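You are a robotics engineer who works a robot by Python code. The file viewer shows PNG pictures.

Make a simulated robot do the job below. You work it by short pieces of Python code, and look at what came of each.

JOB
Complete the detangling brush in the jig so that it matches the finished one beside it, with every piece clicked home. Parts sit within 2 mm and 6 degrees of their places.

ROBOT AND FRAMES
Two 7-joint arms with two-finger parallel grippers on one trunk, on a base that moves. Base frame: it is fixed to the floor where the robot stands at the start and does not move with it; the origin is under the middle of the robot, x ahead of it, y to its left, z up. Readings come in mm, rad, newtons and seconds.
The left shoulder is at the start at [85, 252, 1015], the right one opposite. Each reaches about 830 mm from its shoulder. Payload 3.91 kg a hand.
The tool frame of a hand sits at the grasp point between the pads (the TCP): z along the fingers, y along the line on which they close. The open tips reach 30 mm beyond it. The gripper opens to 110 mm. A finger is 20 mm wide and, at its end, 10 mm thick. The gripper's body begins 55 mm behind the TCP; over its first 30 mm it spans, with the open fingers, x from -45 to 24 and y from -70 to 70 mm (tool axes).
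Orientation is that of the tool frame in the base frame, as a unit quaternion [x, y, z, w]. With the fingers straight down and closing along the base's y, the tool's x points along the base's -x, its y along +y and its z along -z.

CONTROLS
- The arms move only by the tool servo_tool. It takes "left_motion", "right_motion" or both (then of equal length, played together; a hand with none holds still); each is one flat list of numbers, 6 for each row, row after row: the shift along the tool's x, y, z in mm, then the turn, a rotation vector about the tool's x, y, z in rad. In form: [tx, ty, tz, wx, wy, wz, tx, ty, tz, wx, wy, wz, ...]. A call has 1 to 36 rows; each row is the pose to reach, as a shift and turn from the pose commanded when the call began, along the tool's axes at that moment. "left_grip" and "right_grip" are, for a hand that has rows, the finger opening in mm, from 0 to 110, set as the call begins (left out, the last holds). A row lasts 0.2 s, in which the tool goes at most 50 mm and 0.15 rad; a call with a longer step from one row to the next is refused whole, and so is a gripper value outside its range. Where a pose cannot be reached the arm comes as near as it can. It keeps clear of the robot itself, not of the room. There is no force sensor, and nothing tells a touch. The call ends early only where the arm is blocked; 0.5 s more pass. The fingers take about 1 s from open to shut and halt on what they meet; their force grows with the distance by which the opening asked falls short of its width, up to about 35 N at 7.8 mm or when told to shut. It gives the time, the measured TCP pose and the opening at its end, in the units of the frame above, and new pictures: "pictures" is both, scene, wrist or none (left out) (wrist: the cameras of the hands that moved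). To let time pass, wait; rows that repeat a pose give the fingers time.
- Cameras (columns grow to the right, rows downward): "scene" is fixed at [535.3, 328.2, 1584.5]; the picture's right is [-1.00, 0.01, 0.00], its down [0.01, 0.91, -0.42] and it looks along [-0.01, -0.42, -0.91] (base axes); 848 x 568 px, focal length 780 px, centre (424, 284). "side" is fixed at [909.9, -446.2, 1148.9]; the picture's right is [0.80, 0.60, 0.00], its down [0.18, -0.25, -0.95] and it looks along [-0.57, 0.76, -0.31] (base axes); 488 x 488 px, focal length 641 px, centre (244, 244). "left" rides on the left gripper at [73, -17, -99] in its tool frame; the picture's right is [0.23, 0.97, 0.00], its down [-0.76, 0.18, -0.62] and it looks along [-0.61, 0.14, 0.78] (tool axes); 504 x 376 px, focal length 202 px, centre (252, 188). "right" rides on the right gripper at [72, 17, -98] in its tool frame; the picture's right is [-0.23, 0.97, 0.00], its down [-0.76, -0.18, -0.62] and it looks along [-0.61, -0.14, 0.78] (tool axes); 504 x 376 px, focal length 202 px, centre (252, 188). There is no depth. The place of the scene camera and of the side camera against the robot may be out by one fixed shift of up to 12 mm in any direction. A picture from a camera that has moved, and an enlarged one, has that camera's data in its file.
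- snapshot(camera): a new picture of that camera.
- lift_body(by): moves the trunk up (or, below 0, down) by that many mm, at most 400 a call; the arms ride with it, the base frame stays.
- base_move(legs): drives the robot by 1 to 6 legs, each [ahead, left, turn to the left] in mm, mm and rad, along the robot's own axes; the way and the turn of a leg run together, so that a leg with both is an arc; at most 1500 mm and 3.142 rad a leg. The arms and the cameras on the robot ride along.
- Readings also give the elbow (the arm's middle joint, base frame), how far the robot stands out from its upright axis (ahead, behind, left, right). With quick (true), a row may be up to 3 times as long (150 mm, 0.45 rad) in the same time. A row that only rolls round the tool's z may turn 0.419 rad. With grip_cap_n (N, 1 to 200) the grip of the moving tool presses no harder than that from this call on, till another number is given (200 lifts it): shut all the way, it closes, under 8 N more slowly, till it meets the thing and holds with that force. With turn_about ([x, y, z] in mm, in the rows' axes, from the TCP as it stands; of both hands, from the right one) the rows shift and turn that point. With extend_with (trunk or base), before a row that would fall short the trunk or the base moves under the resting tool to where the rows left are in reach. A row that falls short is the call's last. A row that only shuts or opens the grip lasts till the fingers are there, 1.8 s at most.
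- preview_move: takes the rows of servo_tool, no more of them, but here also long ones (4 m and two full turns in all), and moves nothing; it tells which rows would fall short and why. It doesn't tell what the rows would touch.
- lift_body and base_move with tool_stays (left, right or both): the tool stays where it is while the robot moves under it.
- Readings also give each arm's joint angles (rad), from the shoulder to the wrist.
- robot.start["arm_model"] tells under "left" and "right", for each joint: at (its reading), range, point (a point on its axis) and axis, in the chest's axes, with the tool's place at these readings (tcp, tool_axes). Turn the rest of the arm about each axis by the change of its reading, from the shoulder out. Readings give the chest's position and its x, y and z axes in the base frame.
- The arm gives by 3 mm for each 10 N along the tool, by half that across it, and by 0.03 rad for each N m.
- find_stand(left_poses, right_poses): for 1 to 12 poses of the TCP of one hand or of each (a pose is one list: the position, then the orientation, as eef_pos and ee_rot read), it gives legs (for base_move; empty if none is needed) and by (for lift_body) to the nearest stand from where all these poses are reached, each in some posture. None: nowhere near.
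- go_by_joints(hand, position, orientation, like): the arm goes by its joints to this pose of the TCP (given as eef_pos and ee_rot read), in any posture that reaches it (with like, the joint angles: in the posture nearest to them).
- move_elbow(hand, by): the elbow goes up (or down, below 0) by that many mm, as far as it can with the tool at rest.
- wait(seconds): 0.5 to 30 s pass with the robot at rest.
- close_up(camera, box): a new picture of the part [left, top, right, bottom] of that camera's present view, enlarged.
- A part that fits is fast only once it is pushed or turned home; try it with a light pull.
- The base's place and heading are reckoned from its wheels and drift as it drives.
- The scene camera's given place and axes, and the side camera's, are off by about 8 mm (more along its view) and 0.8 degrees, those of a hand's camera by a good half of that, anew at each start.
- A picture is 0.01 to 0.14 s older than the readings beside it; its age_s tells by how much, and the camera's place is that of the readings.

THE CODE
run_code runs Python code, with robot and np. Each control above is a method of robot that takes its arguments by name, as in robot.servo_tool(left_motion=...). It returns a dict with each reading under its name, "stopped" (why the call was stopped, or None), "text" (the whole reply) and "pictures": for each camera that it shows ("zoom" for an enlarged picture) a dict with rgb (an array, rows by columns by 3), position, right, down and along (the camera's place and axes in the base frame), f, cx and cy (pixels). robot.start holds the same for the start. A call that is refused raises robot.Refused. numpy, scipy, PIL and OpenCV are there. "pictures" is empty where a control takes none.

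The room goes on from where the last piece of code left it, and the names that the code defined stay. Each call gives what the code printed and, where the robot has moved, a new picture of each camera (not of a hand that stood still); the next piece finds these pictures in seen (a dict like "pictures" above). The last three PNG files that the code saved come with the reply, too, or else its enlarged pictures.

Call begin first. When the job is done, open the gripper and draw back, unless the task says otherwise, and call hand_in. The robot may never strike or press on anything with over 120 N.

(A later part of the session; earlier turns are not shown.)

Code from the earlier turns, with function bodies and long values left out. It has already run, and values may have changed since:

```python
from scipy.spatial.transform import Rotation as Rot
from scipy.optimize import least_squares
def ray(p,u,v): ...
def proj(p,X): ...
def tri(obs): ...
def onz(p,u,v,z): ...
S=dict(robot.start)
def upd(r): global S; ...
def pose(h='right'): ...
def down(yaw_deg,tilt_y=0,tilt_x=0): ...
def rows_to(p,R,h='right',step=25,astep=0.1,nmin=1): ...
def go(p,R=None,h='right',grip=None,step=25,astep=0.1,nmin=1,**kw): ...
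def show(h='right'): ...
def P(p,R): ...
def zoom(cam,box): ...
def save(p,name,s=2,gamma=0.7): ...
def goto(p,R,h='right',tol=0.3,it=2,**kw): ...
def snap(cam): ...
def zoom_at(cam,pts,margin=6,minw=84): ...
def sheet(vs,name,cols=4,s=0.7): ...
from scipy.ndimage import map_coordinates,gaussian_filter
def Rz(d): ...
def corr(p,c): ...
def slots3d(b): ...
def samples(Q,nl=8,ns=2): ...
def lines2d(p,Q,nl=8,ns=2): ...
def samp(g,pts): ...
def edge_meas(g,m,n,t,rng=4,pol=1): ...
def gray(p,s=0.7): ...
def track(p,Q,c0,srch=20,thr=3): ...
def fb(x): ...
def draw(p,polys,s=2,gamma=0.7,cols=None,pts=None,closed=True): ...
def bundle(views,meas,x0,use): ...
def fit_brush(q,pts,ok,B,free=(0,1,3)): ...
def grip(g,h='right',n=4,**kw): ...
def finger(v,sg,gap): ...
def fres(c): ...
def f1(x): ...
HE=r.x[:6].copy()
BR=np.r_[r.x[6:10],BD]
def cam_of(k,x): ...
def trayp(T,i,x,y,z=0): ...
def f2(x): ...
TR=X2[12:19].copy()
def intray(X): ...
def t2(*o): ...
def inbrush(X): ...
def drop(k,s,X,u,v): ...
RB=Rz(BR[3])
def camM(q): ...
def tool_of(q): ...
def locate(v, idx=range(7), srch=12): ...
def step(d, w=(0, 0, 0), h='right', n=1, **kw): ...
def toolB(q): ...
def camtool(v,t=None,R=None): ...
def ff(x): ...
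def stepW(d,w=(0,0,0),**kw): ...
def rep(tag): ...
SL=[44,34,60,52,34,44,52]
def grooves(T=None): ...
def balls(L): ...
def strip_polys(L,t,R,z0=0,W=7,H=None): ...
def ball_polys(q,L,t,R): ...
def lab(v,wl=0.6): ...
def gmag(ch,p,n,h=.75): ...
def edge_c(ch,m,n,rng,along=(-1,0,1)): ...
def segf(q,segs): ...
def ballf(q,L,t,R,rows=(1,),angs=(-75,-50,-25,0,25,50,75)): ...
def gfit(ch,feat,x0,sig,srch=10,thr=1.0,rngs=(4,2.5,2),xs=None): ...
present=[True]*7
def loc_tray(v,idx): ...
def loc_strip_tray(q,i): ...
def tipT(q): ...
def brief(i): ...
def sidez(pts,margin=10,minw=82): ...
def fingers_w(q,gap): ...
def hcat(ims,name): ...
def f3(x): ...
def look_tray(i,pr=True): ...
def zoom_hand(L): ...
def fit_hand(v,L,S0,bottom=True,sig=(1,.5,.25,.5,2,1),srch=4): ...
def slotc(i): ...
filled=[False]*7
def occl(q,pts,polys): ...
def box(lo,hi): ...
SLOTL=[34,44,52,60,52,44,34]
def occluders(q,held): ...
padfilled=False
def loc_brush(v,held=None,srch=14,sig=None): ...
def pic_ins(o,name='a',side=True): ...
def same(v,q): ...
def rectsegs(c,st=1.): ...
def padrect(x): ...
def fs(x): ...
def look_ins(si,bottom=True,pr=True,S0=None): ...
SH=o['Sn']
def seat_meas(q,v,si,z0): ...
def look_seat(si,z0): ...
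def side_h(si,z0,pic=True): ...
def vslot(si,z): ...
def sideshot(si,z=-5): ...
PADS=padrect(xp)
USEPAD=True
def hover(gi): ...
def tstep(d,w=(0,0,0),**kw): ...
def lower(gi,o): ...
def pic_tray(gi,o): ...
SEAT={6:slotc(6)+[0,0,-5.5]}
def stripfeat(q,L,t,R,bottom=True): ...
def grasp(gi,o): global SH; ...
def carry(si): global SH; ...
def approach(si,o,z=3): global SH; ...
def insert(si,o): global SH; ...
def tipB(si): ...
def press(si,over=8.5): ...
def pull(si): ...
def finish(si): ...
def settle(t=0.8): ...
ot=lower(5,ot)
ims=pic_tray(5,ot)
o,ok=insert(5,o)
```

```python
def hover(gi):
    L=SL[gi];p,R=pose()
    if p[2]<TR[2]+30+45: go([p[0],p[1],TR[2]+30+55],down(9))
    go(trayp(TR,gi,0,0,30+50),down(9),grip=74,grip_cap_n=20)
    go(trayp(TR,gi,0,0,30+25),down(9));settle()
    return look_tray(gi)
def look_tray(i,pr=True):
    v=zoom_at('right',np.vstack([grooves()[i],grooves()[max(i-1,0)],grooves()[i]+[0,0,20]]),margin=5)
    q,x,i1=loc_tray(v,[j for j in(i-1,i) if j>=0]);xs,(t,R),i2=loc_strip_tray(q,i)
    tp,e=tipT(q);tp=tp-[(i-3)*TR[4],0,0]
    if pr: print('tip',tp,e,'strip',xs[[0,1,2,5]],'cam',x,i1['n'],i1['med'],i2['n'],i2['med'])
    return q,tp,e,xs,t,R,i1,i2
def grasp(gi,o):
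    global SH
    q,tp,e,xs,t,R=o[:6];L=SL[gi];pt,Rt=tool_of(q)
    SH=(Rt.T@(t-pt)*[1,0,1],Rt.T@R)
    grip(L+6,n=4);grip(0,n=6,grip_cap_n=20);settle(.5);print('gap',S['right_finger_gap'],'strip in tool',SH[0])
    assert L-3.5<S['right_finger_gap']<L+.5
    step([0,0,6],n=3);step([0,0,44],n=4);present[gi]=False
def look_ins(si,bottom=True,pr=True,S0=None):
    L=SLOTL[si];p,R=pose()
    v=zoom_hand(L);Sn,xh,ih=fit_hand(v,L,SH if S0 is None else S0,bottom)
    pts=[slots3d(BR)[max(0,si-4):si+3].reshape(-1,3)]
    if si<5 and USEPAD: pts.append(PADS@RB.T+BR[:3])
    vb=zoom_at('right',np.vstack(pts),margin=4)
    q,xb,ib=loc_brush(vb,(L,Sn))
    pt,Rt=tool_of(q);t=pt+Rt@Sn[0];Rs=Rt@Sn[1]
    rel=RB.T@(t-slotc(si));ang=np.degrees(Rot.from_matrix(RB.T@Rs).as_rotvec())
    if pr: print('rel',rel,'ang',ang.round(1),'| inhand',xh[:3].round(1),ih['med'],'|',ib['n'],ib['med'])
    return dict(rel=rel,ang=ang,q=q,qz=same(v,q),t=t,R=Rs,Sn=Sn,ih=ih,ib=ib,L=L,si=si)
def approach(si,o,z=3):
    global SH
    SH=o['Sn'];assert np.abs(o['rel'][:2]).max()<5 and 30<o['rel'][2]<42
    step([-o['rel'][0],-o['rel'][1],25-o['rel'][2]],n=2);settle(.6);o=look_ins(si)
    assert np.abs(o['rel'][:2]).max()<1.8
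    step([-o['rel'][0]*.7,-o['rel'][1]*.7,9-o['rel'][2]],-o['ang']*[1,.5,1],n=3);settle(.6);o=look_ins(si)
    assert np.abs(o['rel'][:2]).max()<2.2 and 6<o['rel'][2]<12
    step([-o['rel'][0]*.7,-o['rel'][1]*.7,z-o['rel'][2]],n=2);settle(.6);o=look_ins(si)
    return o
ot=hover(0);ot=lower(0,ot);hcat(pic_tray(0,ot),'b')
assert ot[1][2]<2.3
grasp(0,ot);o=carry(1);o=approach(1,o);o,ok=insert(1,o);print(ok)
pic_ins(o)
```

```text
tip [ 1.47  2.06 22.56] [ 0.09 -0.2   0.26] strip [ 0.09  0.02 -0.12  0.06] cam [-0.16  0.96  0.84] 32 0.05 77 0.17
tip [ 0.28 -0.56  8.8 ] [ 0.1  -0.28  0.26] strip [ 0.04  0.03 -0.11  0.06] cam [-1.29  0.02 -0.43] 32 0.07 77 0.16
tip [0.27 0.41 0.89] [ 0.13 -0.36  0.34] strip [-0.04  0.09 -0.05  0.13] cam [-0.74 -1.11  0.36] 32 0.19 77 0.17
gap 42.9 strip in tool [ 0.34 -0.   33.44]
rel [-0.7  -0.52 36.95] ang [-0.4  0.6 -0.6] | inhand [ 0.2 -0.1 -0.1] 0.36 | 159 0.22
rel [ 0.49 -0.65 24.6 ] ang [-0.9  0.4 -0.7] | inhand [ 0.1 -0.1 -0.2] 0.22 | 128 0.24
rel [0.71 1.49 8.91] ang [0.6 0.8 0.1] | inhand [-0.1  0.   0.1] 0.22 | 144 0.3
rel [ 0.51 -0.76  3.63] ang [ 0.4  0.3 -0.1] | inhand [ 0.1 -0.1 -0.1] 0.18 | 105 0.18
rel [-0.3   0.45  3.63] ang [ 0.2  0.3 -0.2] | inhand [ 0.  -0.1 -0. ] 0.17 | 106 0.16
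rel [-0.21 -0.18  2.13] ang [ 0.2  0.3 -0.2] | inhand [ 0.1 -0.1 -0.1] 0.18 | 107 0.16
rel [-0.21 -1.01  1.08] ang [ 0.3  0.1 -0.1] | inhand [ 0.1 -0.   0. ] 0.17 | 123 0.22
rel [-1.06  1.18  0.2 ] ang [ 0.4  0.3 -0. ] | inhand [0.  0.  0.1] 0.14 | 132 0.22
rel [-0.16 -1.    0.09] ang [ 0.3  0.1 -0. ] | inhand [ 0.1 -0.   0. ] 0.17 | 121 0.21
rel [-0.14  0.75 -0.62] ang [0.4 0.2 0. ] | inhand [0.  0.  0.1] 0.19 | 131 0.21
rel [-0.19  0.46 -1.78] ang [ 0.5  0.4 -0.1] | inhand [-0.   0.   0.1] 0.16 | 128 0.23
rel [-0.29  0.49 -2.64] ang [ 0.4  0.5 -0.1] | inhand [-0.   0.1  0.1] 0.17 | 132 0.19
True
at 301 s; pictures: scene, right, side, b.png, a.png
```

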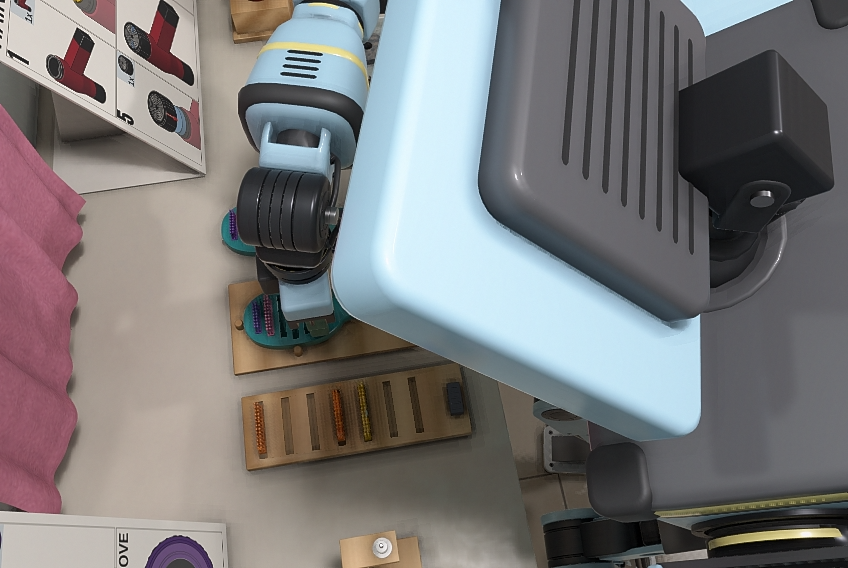

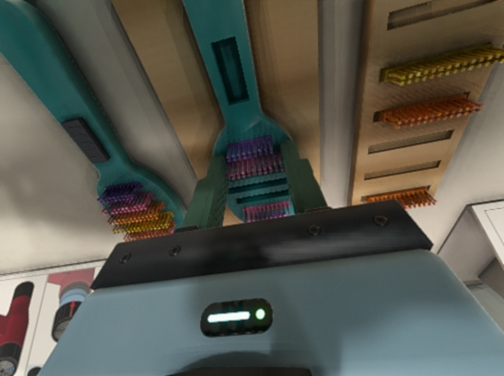

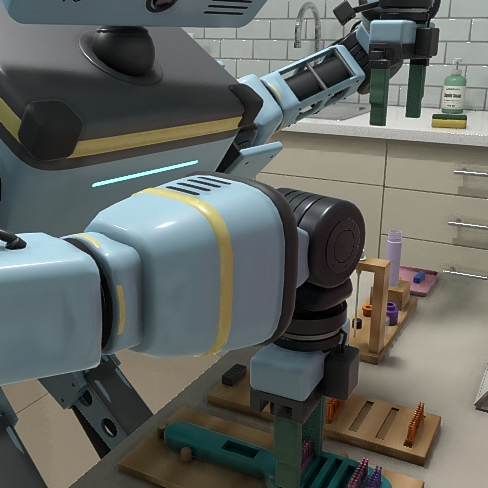

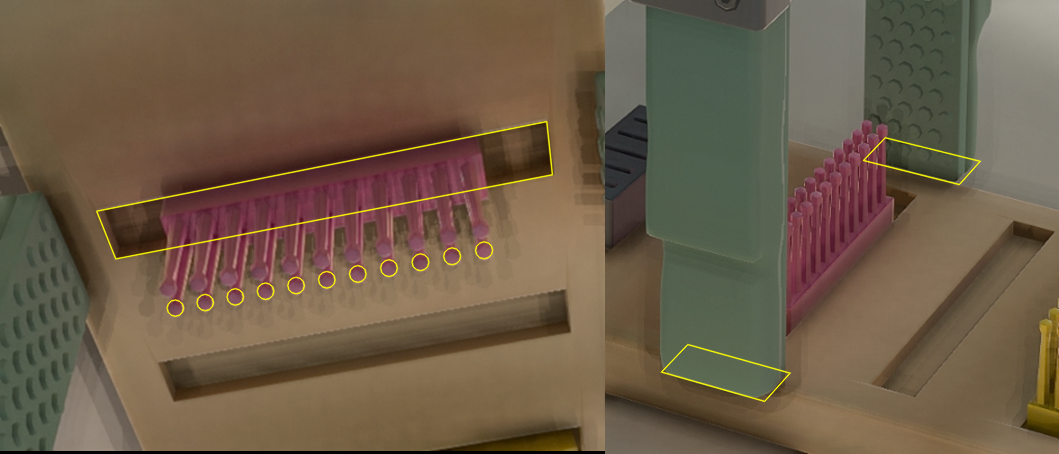

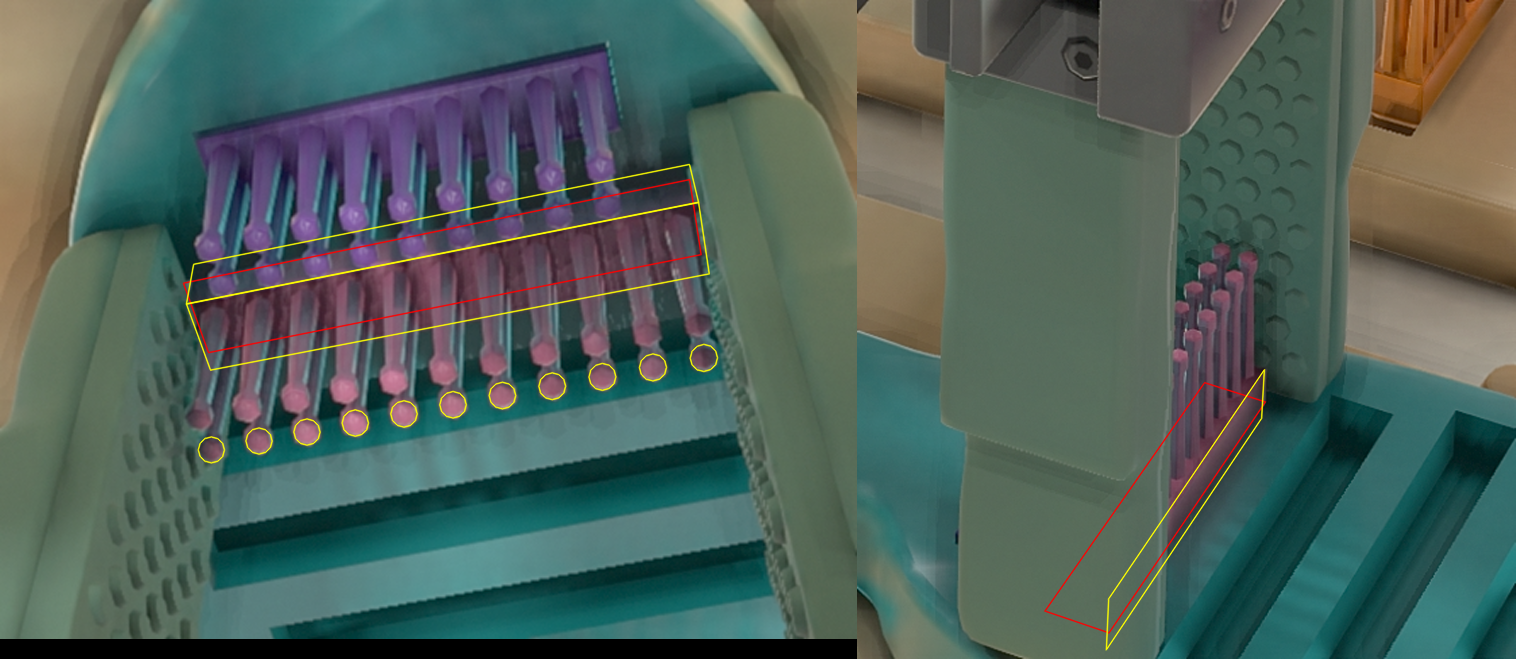

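```python
def loc_multi(vs,held=None,srch_mm=2.6):
    q0=corr(vs[0],HE);Q=list(slots3d(BR));segs=[]
    for c in [Q[i] for i in range(7) if not filled[i]]+([] if padfilled else[PADS@RB.T+BR[:3]]):
        for k in range(4):
            A,B=c[k],c[(k+1)%4];l=np.linalg.norm(B-A);d=(B-A)/l
            segs.append((A+d*.8,B-d*.8,int(l/(2.5 if k%2==0 and l>20 else .8))))
    fs=[i for i in range(7) if filled[i] and i in SEAT]
    def feat0(q):
        m,n=segf(q,segs)
        for i in fs:
            m2,n2=ballf(q,SLOTL[i],SEAT[i],RB,angs=(-80,-45,0,45,80));m=np.vstack([m,m2]);n=np.vstack([n,n2])
        return m,n
    def cam(x):
        q=corr(q0,np.r_[0,0,0,x[3:]]);q['position']=q0['position']+x[:3];return q
    O=occluders(q0,held);nO=4+(held is not None);data=[]
    for v in vs:
        q=same(v,q0);m,n=segf(q,segs);vis=occl(q,m,O);m,n=feat0(q);vis=np.r_[vis,occl(q,m[len(vis):],O[:nO])]
        ch=lab(v,1);data.append((v,vis,ch,[gaussian_filter(g,1.) for g in ch]))
    # coarse search over sideways camera shifts
    best=(-1,)
    pre=[]
    for v,vis,ch,ch2 in data:
        m,n=feat0(same(v,q0));mx,_=feat0(same(v,cam(np.r_[q0['right'],0,0,0])));my,_=feat0(same(v,cam(np.r_[q0['down'],0,0,0])))
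        pre.append((m[vis],n[vis],(mx-m)[vis],(my-m)[vis],ch2))
    gr=np.arange(-srch_mm,srch_mm+.01,.2)
    for a in gr:
        for b in gr:
            sc=sum(np.sqrt(gmag(c2,m+a*dx+b*dy,n,1.3)).sum() for m,n,dx,dy,c2 in pre if len(m))
            if sc>best[0]: best=(sc,a,b)
    x=np.r_[best[1]*q0['right']+best[2]*q0['down'],0,0,0];sig=np.array([1,1,1,.001,.001,.001])
    for rng in(4,2.5,2):
        ob=[]
        for v,vis,ch,_ in data:
            m,n=feat0(same(v,cam(x)));pts,st,ok=edge_c(ch,m,n,rng);ob.append((pts,ok&vis&(st>1.)))
        def errs(x):
            q=cam(x);out=[]
            for (v,_,_,_),(pts,ok) in zip(data,ob):
                m,n=feat0(same(v,q));out.append(((pts-m)*n).sum(1)[ok])
            return np.concatenate(out)
        def f(x):
            e=errs(x)/.6;return np.r_[np.sign(e)*np.sqrt(2*np.log1p(e*e/2)),x/sig]
        x=least_squares(f,x,x_scale=sig).x
    e=errs(x);return cam(x),x,dict(n=len(e),med=round(float(np.median(abs(e))),2),ob=ob)
def brush_views(si,extra=()):
    vs=list(extra)
    if si<5: vs.append(zoom_at('right',PADS@RB.T+BR[:3],margin=8))
    vs.append(zoom_at('right',slots3d(BR)[max(0,si-3):max(si,1)].reshape(-1,3),margin=6))
    return vs
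def tipB(si):
    vs=brush_views(si,[zoom_at('right',slots3d(BR)[max(si-1,0):si+3].reshape(-1,3),margin=4)])
    q,xb,ib=loc_multi(vs);t,e=toolB(q);t=t-[(si-3)*13.5,0,0];return t,e,ib,q
def look_ins(si,bottom=True,pr=True,S0=None):
    L=SLOTL[si];v=zoom_hand(L);Sn,xh,ih=fit_hand(v,L,SH if S0 is None else S0,bottom)
    vs=brush_views(si,[v]);q,xb,ib=loc_multi(vs,(L,Sn))
    pt,Rt=tool_of(q);t=pt+Rt@Sn[0];Rs=Rt@Sn[1]
    rel=RB.T@(t-slotc(si));ang=np.degrees(Rot.from_matrix(RB.T@Rs).as_rotvec())
    if pr: print('rel',rel,'ang',ang.round(1),'| inhand',xh[:3].round(1),ih['med'],'|',ib['n'],ib['med'])
    return dict(rel=rel,ang=ang,q=q,qz=same(v,q),t=t,R=Rs,Sn=Sn,ih=ih,ib=ib,L=L,si=si,vs=vs)
o=look_ins(1,bottom=False)
hcat([draw(same(v,o['q']),[],s=1,pts=p[ok]) for v,(p,ok) in zip(o['vs'],o['ib']['ob'])],'b')
assert o['rel'][2]<-2 and np.abs(o['rel'][:2]).max()<.7
hcat(finish(1),'a')
```

```text
rel [-0.26  0.37 -2.67] ang [ 0.4  0.5 -0.1] | inhand [-0.   0.1  0.1] 0.17 | 169 0.07
before press [ 0.14 -0.44 21.2 ] [0.24 0.18 0.  ] 263 0.27
pressed [ 0.5   0.54 17.32] [ 0.17 -0.32 -0.04] 0.25
gap 41.5 [-0.04  0.09  6.94] 0.26
pulled: tip over brush [-0.03  0.08  6.92] 0.25
at 325 s; pictures: scene, right, side, b.png, a.png
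```

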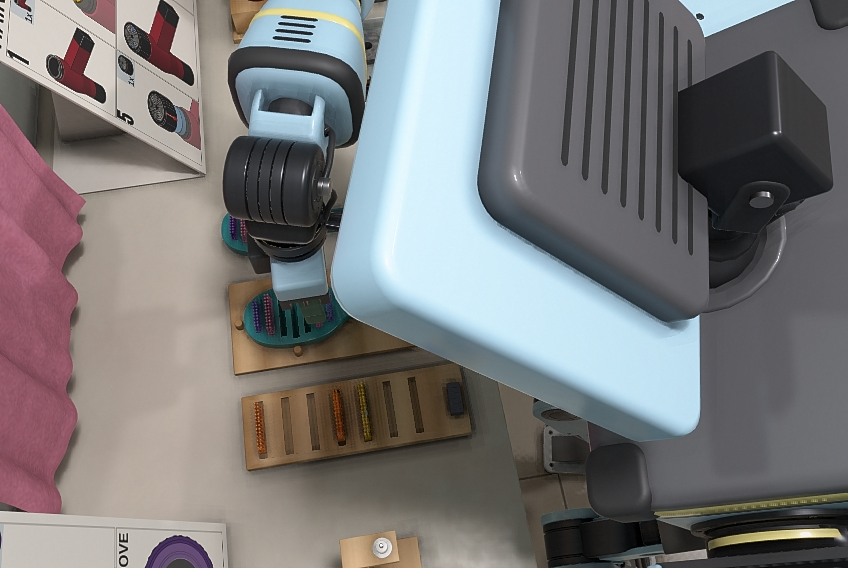

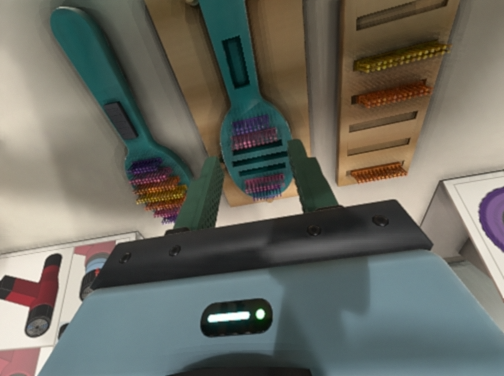

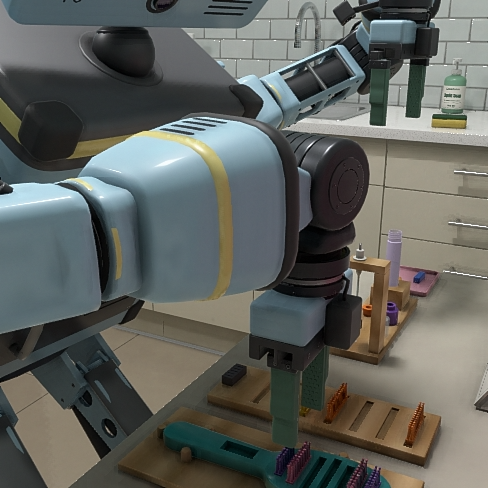

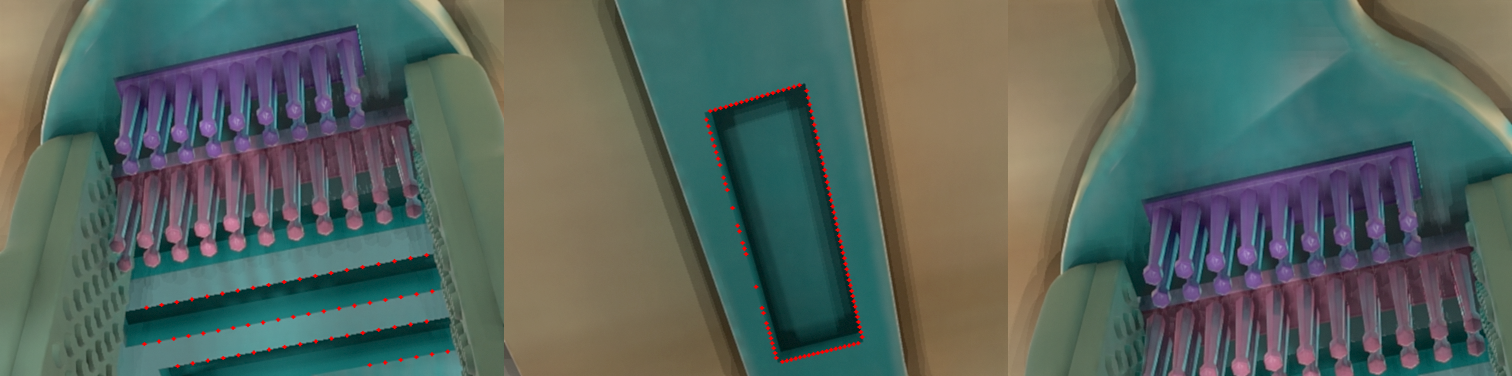

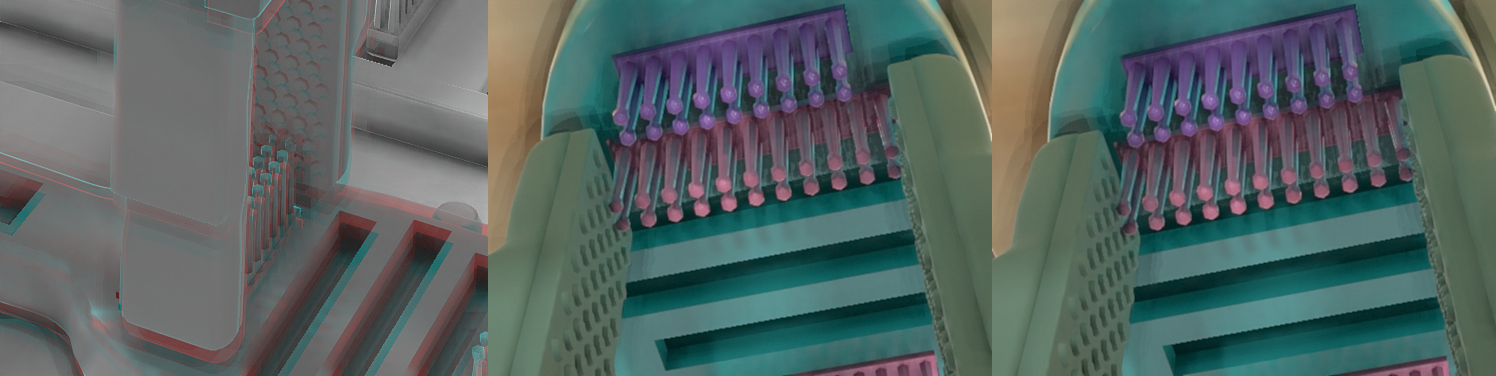

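```python
ot=hover(6);ot=lower(6,ot);hcat(pic_tray(6,ot),'b')
assert ot[1][2]<2.3
grasp(6,ot);o=carry(4);o=approach(4,o);o,ok=insert(4,o);print(ok)
pic_ins(o)
```

```text
tip [ 1.26  0.37 22.3 ] [ 0.12 -0.19 -0.06] strip [-0.1  -0.05 -0.21  0.22] cam [ 0.83 -0.38  0.5 ] 108 0.3 91 0.21
tip [ 0.77 -0.41  5.57] [-0.01 -0.09  0.37] strip [-0.71 -0.39 -0.26  0.05] cam [ 0.19 -0.06 -0.05] 99 0.17 77 0.54
tip [-1.44  0.56  2.79] [-0.03 -0.11  0.29] strip [-0.22  0.01 -0.27  0.01] cam [-0.48  0.61  0.25] 104 0.32 91 0.26
tip [-2.43  0.66  1.85] [ 0.07 -0.16  0.27] strip [-0.19 -0.03 -0.27 -0.01] cam [0.35 0.22 0.07] 104 0.35 91 0.28
tip [-1.52  0.53  0.94] [ 0.1  -0.18  0.33] strip [-0.18 -0.03 -0.25  0.11] cam [-0.78 -0.21 -1.16] 104 0.32 91 0.24
gap 51.0 strip in tool [-1.32 -0.   33.7 ]
rel [ 3.19  1.88 37.75] ang [-0.3 -0.4 -0.2] | inhand [ 0.4 -0.  -0.2] 0.29 | 460 0.18
rel [ 0.23 -0.22 25.77] ang [-0.2  0.1 -0.2] | inhand [ 0.   0.  -0.1] 0.42 | 530 0.21
rel [-0.73 -0.71  7.91] ang [ 0.1  0.5 -0.4] | inhand [-0.  -0.1 -0.3] 0.37 | 587 0.22
rel [1.01 0.53 2.91] ang [ 0.2  0.7 -0.3] | inhand [-0.1 -0.1 -0.1] 0.26 | 597 0.22
rel [-0.09 -0.37  2.84] ang [ 0.1  0.8 -0.4] | inhand [ 0.  -0.  -0.1] 0.25 | 540 0.23
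rel [-0.05 -0.38  1.73] ang [-0.   0.7 -0.4] | inhand [ 0.1 -0.1 -0.1] 0.23 | 535 0.22
rel [-0.   -0.4   0.67] ang [-0.1  0.6 -0.5] | inhand [ 0.1 -0.1 -0.1] 0.25 | 570 0.21
rel [ 0.04 -0.39 -0.33] ang [-0.1  0.3 -0.4] | inhand [ 0.2 -0.1 -0.1] 0.27 | 546 0.21
rel [ 0.   -0.33 -1.36] ang [ 0.1  0.4 -0.3] | inhand [ 0.1 -0.  -0. ] 0.22 | 544 0.22
rel [-0.17 -0.38 -2.41] ang [-0.   1.  -0.5] | inhand [-0.  -0.1 -0.1] 0.24 | 547 0.22
rel [-0.74 -0.28 -3.47] ang [-0.3  1.8 -0.6] | inhand [-0.3 -0.1 -0.1] 0.29 | 546 0.22
True
at 354 s; pictures: scene, right, side, b.png, a.png
```

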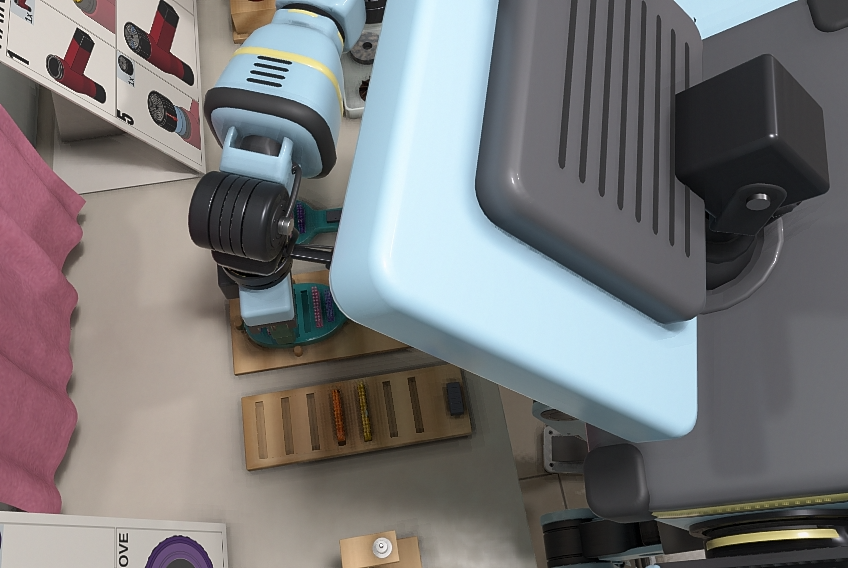

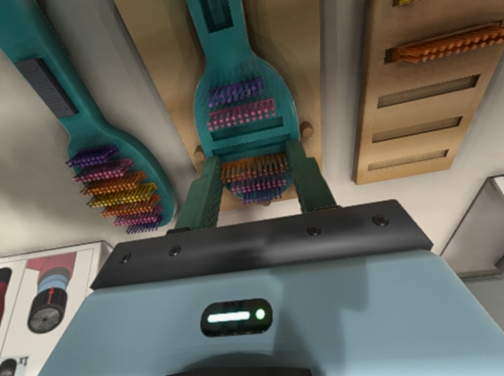

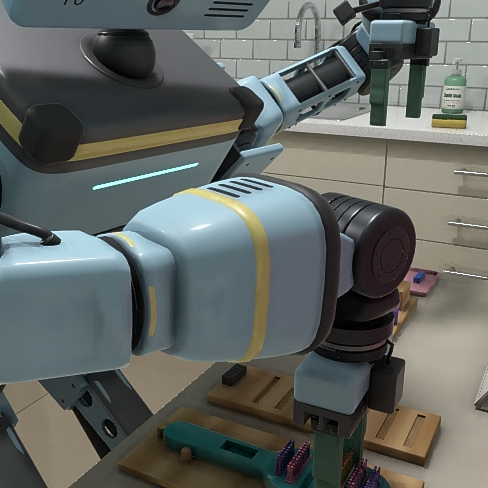

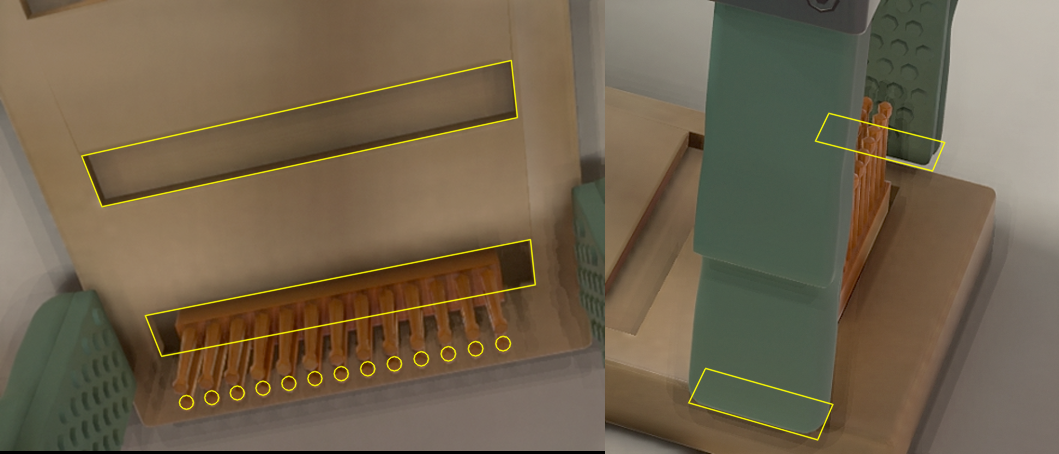

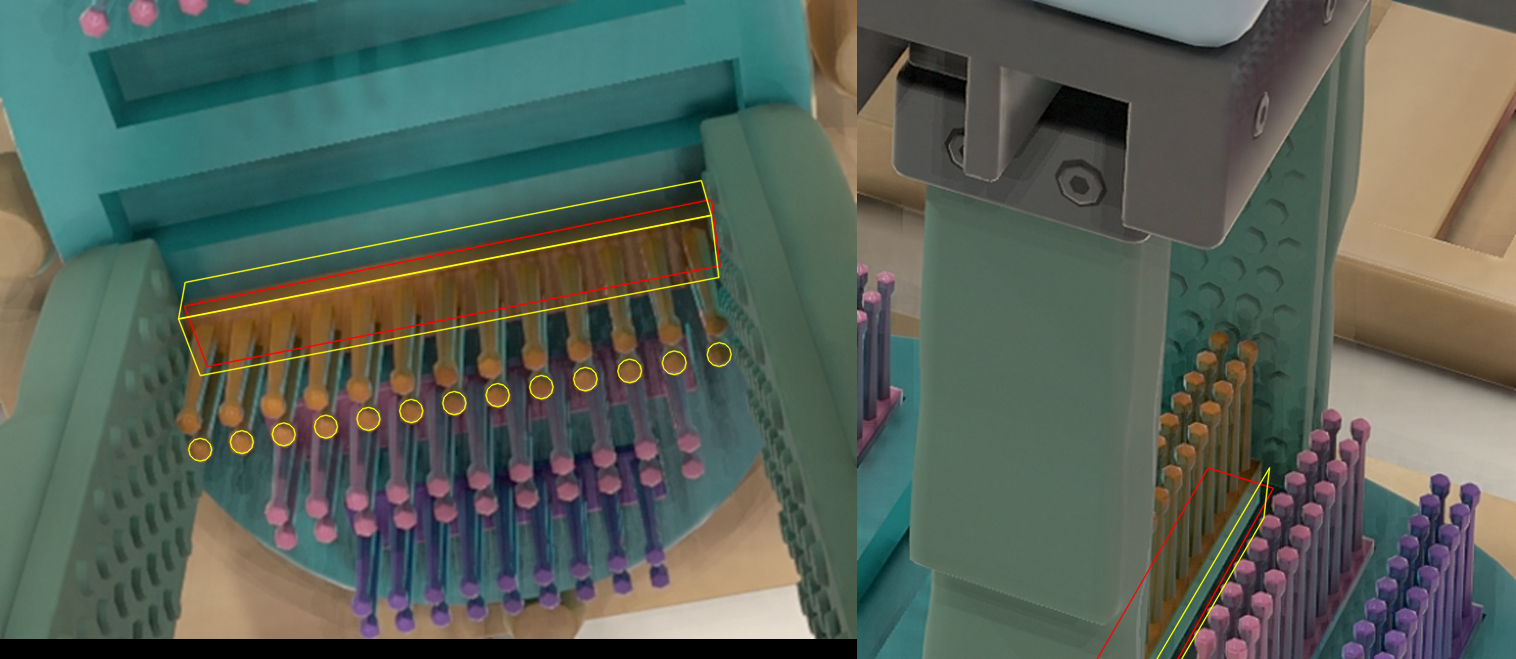

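```python
hcat(finish(4),'a')
```

```text
before press [-0.13 -0.23 21.1 ] [-0.33 -0.06  0.15] 480 0.17
pressed [-0.36 -0.07 17.29] [-0.31 -0.34  0.12] 0.18
gap 49.4 [-0.32 -0.    5.3 ] 0.22
pulled: tip over brush [-0.31 -0.    5.29] 0.2
at 378 s; pictures: scene, right, side, a.png
```

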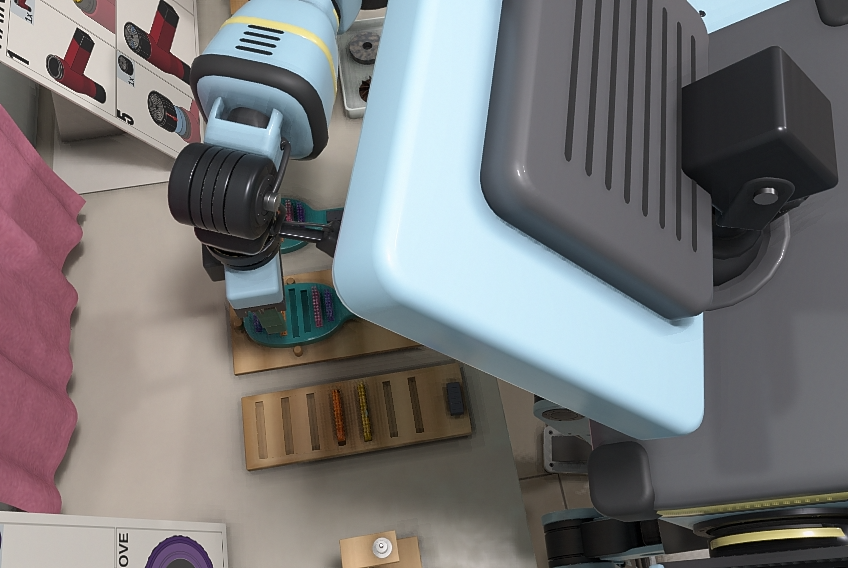

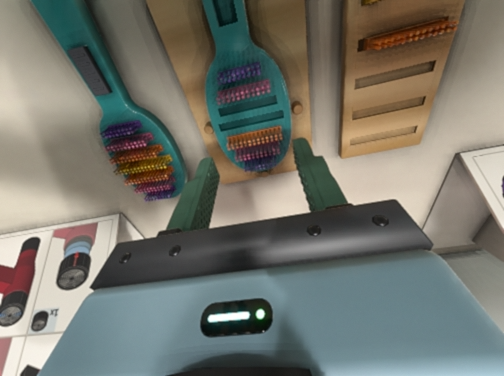

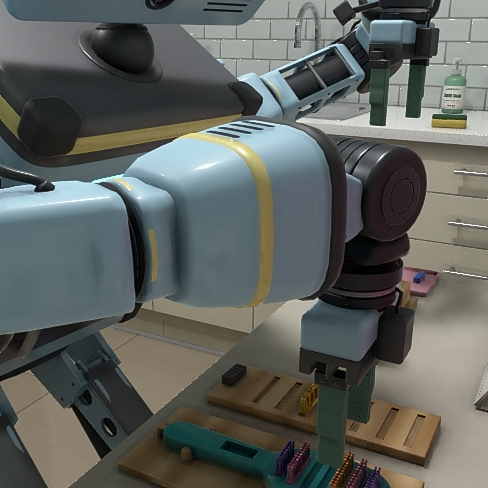

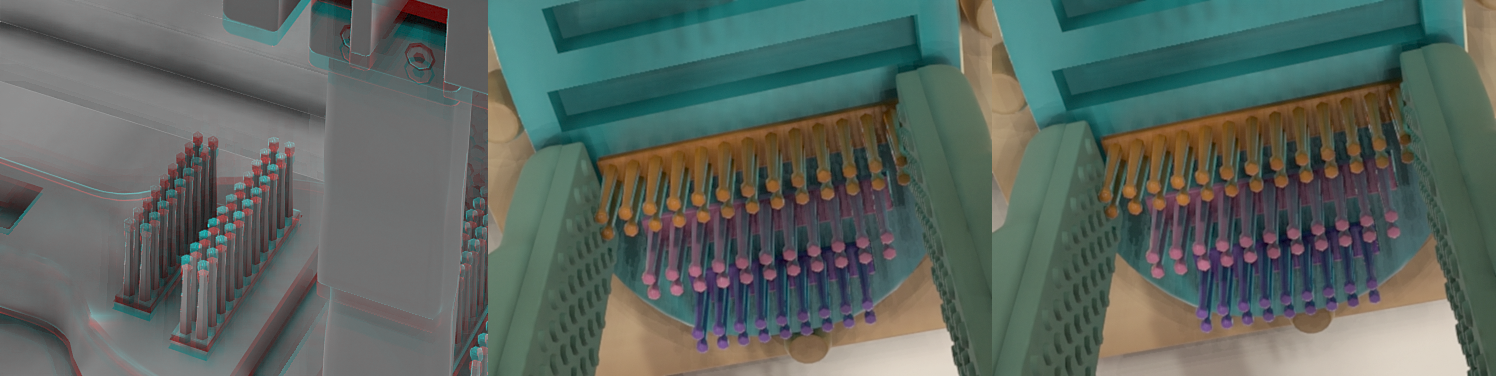

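```python
def look_tray(i,pr=True):
    idx=[j for j in(i-2,i-1,i) if j>=0]
    v=zoom_at('right',np.vstack([grooves()[idx].reshape(-1,3),grooves()[i]+[0,0,20]]),margin=4)
    q,x,i1=loc_tray(v,idx)
    v2=zoom_at('right',np.vstack([grooves()[i],grooves()[i]+[0,0,20]]),margin=5);q=same(v2,q)
    xs,(t,R),i2=loc_strip_tray(q,i)
    tp,e=tipT(q);tp=tp-[(i-3)*TR[4],0,0]
    if pr: print('tip',tp,e,'strip',xs[[0,1,2,5]],'cam',x,i1['n'],i1['med'],i2['n'],i2['med'])
    return q,tp,e,xs,t,R,i1,i2
ot=hover(3);ot=lower(3,ot);hcat(pic_tray(3,ot),'b')
assert ot[1][2]<2.3
grasp(3,ot);o=carry(2);o=approach(2,o);o,ok=insert(2,o);print(ok)
pic_ins(o)
```

```text
tip [ 0.5   1.28 24.12] [ 0.21  0.1  -0.09] strip [-0.14  0.12 -0.21  0.09] cam [-0.42  0.18  0.12] 117 0.26 91 0.26
tip [ 0.31 -0.04  8.59] [ 0.15 -0.28 -0.11] strip [-0.16  0.13 -0.23  0.04] cam [ 0.32 -0.32  0.57] 116 0.29 91 0.23
tip [ 0.44 -0.01  1.51] [ 0.05 -0.35 -0.13] strip [-0.14  0.17 -0.21  0.11] cam [-0.24 -0.34  0.08] 116 0.31 91 0.19
gap 50.8 strip in tool [ 0.6   0.   34.22]
rel [ 0.43  1.07 33.29] ang [-0.3  1.3  0.5] | inhand [ 0.1 -0.1 -0.1] 0.31 | 448 0.25
rel [ 0.15 -0.01 25.74] ang [-0.6  0.8  0.3] | inhand [ 0.  -0.1  0.1] 0.48 | 481 0.27
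rel [-0.78  0.38  9.07] ang [0.8 1.4 0.5] | inhand [-0.   0.1  0.1] 0.22 | 421 0.22
rel [0.82 0.02 3.02] ang [0.5 1.3 0.4] | inhand [-0.1 -0.   0.1] 0.14 | 378 0.23
rel [0.83 0.02 3.06] ang [0.5 1.3 0.4] | inhand [-0. -0.  0.] 0.17 | 378 0.24
rel [-0.12  0.16  3.05] ang [0.5 1.2 0.3] | inhand [ 0. -0. -0.] 0.2 | 294 0.17
rel [-0.09  0.14  1.98] ang [0.5 1.2 0.3] | inhand [ 0.  -0.1 -0. ] 0.26 | 278 0.17
rel [-0.    0.18  0.98] ang [0.4 0.8 0.4] | inhand [ 0.1 -0.   0. ] 0.21 | 296 0.16
rel [-0.04  0.17  0.98] ang [0.4 1.  0.4] | inhand [ 0.1 -0.  -0. ] 0.21 | 295 0.17
rel [-0.05  0.18 -0.98] ang [0.4 0.9 0.4] | inhand [ 0.1 -0.   0. ] 0.24 | 274 0.16
rel [-0.14  0.22 -1.95] ang [0.6 1.2 0.4] | inhand [0.  0.  0.1] 0.18 | 273 0.17
rel [-0.28  0.2  -2.99] ang [0.4 1.6 0.2] | inhand [-0.1 -0.   0.1] 0.18 | 268 0.16
True
at 405 s; pictures: scene, right, side, b.png, a.png
```

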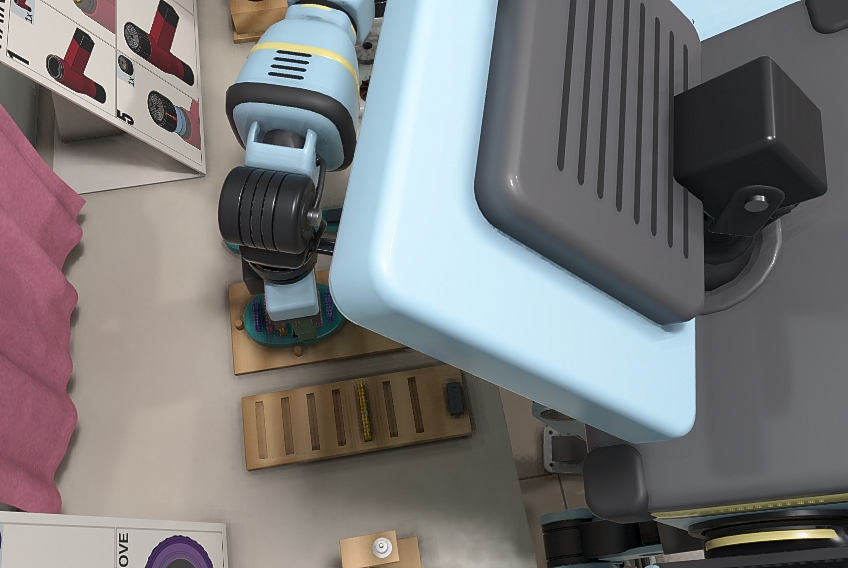

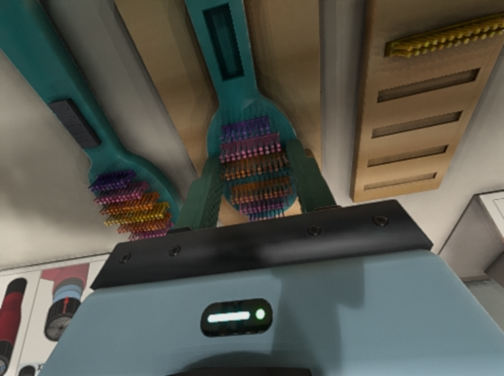

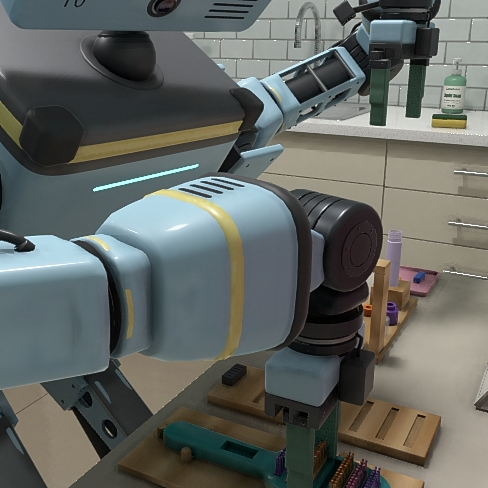

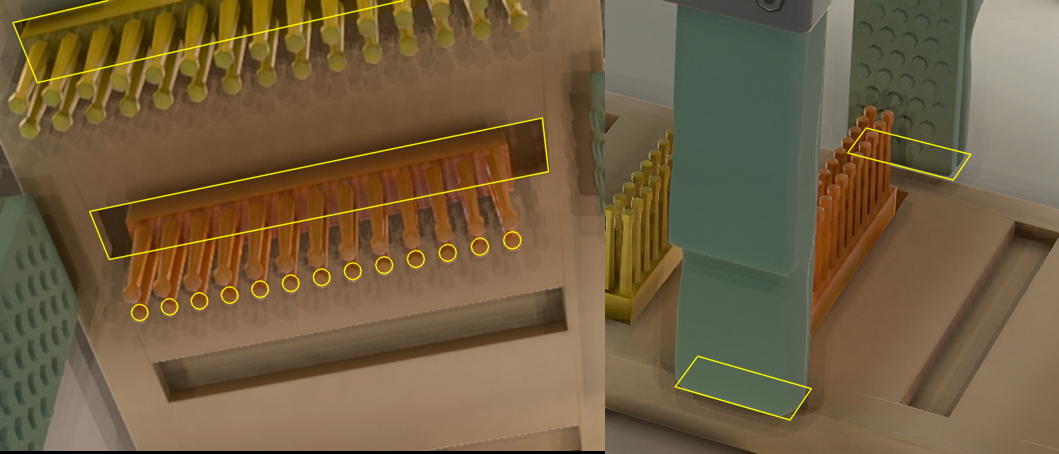

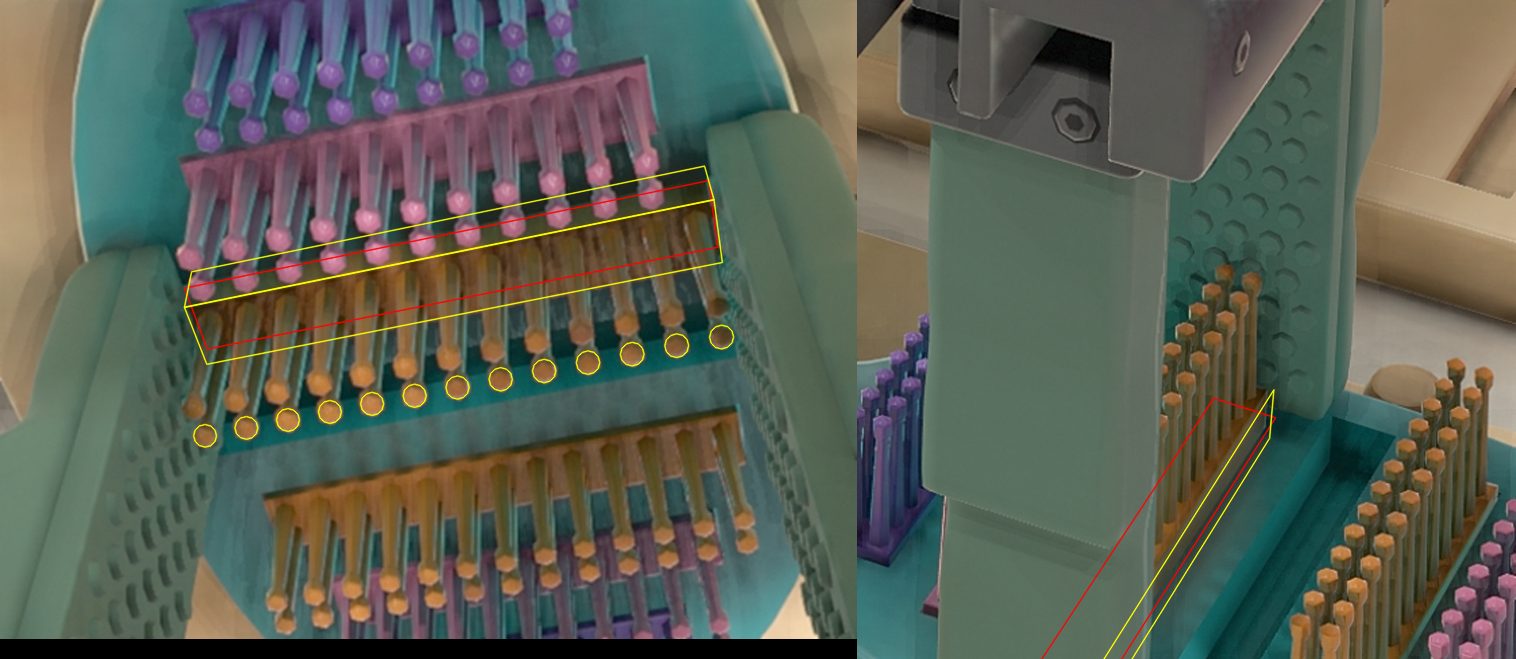

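```python
hcat(finish(2),'a')
```

```text
before press [ 0.12  0.06 20.87] [ 0.02 -0.29  0.19] 333 0.22
pressed [ 0.07  0.19 16.95] [-0.04 -0.61  0.17] 0.21
gap 49.7 [-0.27 -0.01  5.8 ] 0.21
pulled: tip over brush [-0.18  0.02  5.96] 0.41
at 431 s; pictures: scene, right, side, a.png
```

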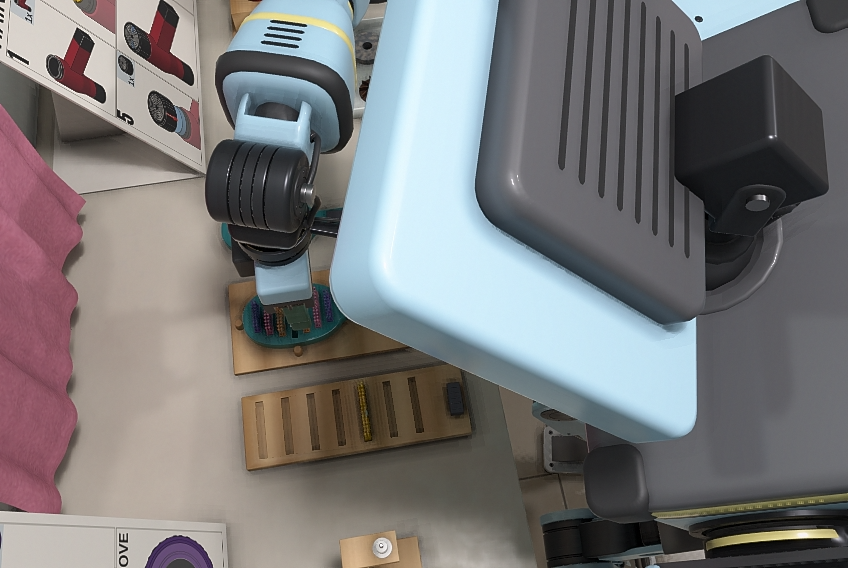

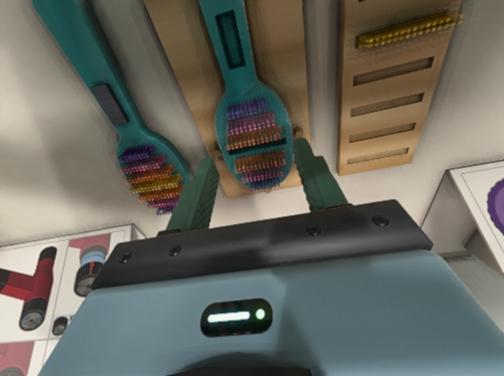

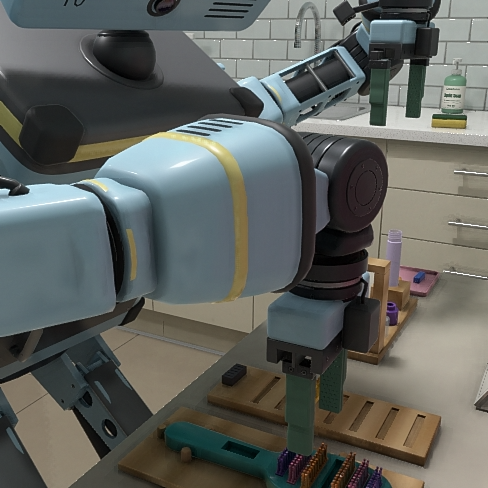

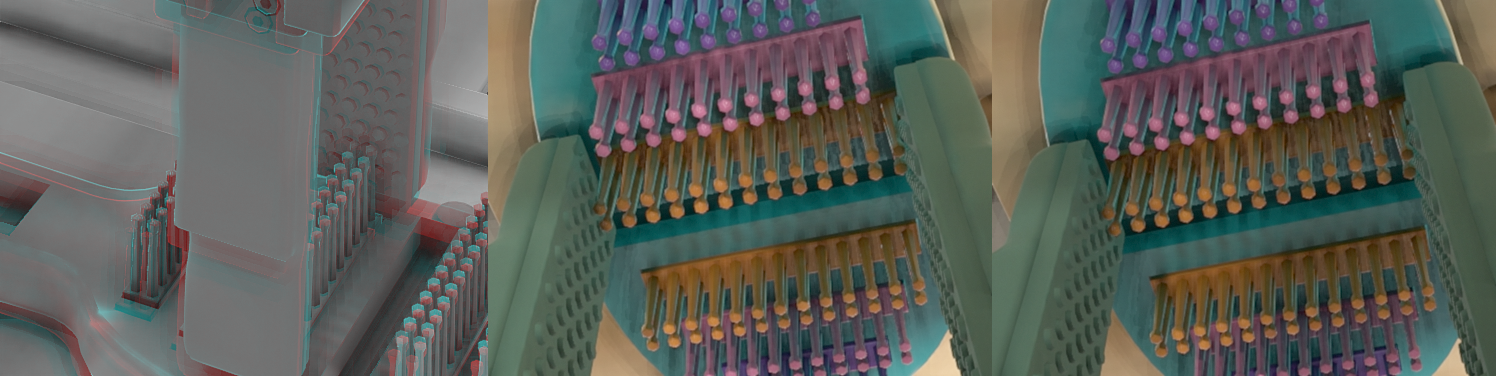

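```python
ot=hover(2);ot=lower(2,ot);hcat(pic_tray(2,ot),'b')
assert ot[1][2]<2.3
grasp(2,ot);o=carry(3);o=approach(3,o);o,ok=insert(3,o);print(ok)
pic_ins(o)
```

```text
tip [ 0.04 -0.29 24.75] [0.29 0.17 0.17] strip [ 0.01  0.14 -0.22  0.2 ] cam [-0.95 -0.7   0.85] 195 0.23 105 0.24
tip [0.85 0.1  8.02] [-0.37 -0.25  0.11] strip [-0.03  0.14 -0.2   0.21] cam [-0.07  0.54  0.79] 196 0.2 105 0.2
tip [1.04 0.09 0.92] [-0.32 -0.33  0.15] strip [-0.05  0.17 -0.21  0.16] cam [-0.46  0.06  0.69] 196 0.2 105 0.23
gap 58.8 strip in tool [ 1.11  0.   33.62]
rel [ 0.53  1.5  36.14] ang [0.3 0.5 0.3] | inhand [ 1.2 -0.  -0.1] 0.47 | 389 0.25
rel [-0.35  0.72 23.69] ang [0.2 0.7 0.3] | inhand [-0.1 -0.   0.1] 0.33 | 456 0.29
rel [ 0.12 -0.41  9.32] ang [ 0.   0.4 -0.2] | inhand [-0.2 -0.   0.1] 0.37 | 462 0.24
rel [-0.12 -0.47  2.74] ang [-0.2  0.9 -0.5] | inhand [-0.3 -0.1  0. ] 0.33 | 501 0.2
rel [-0.13 -0.51  1.75] ang [-0.1  1.  -0.4] | inhand [-0.  0.  0.] 0.35 | 480 0.22
rel [-0.02 -0.49  0.73] ang [-0.2  0.5 -0.5] | inhand [ 0.1 -0.   0. ] 0.35 | 403 0.22
rel [-0.05 -0.47 -0.33] ang [-0.2  0.7 -0.4] | inhand [0.1 0.  0. ] 0.33 | 384 0.18
rel [-0.13 -0.37 -1.27] ang [-0.1  0.6 -0.4] | inhand [0.1 0.1 0.1] 0.28 | 380 0.21
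rel [-0.03 -0.42 -2.4 ] ang [-0.3  0.4 -0.4] | inhand [ 0.1 -0.   0. ] 0.33 | 396 0.19
rel [-0.18 -0.38 -3.35] ang [-0.3  0.7 -0.4] | inhand [0.1 0.  0.1] 0.27 | 395 0.18
True
at 455 s; pictures: scene, right, side, b.png, a.png
```

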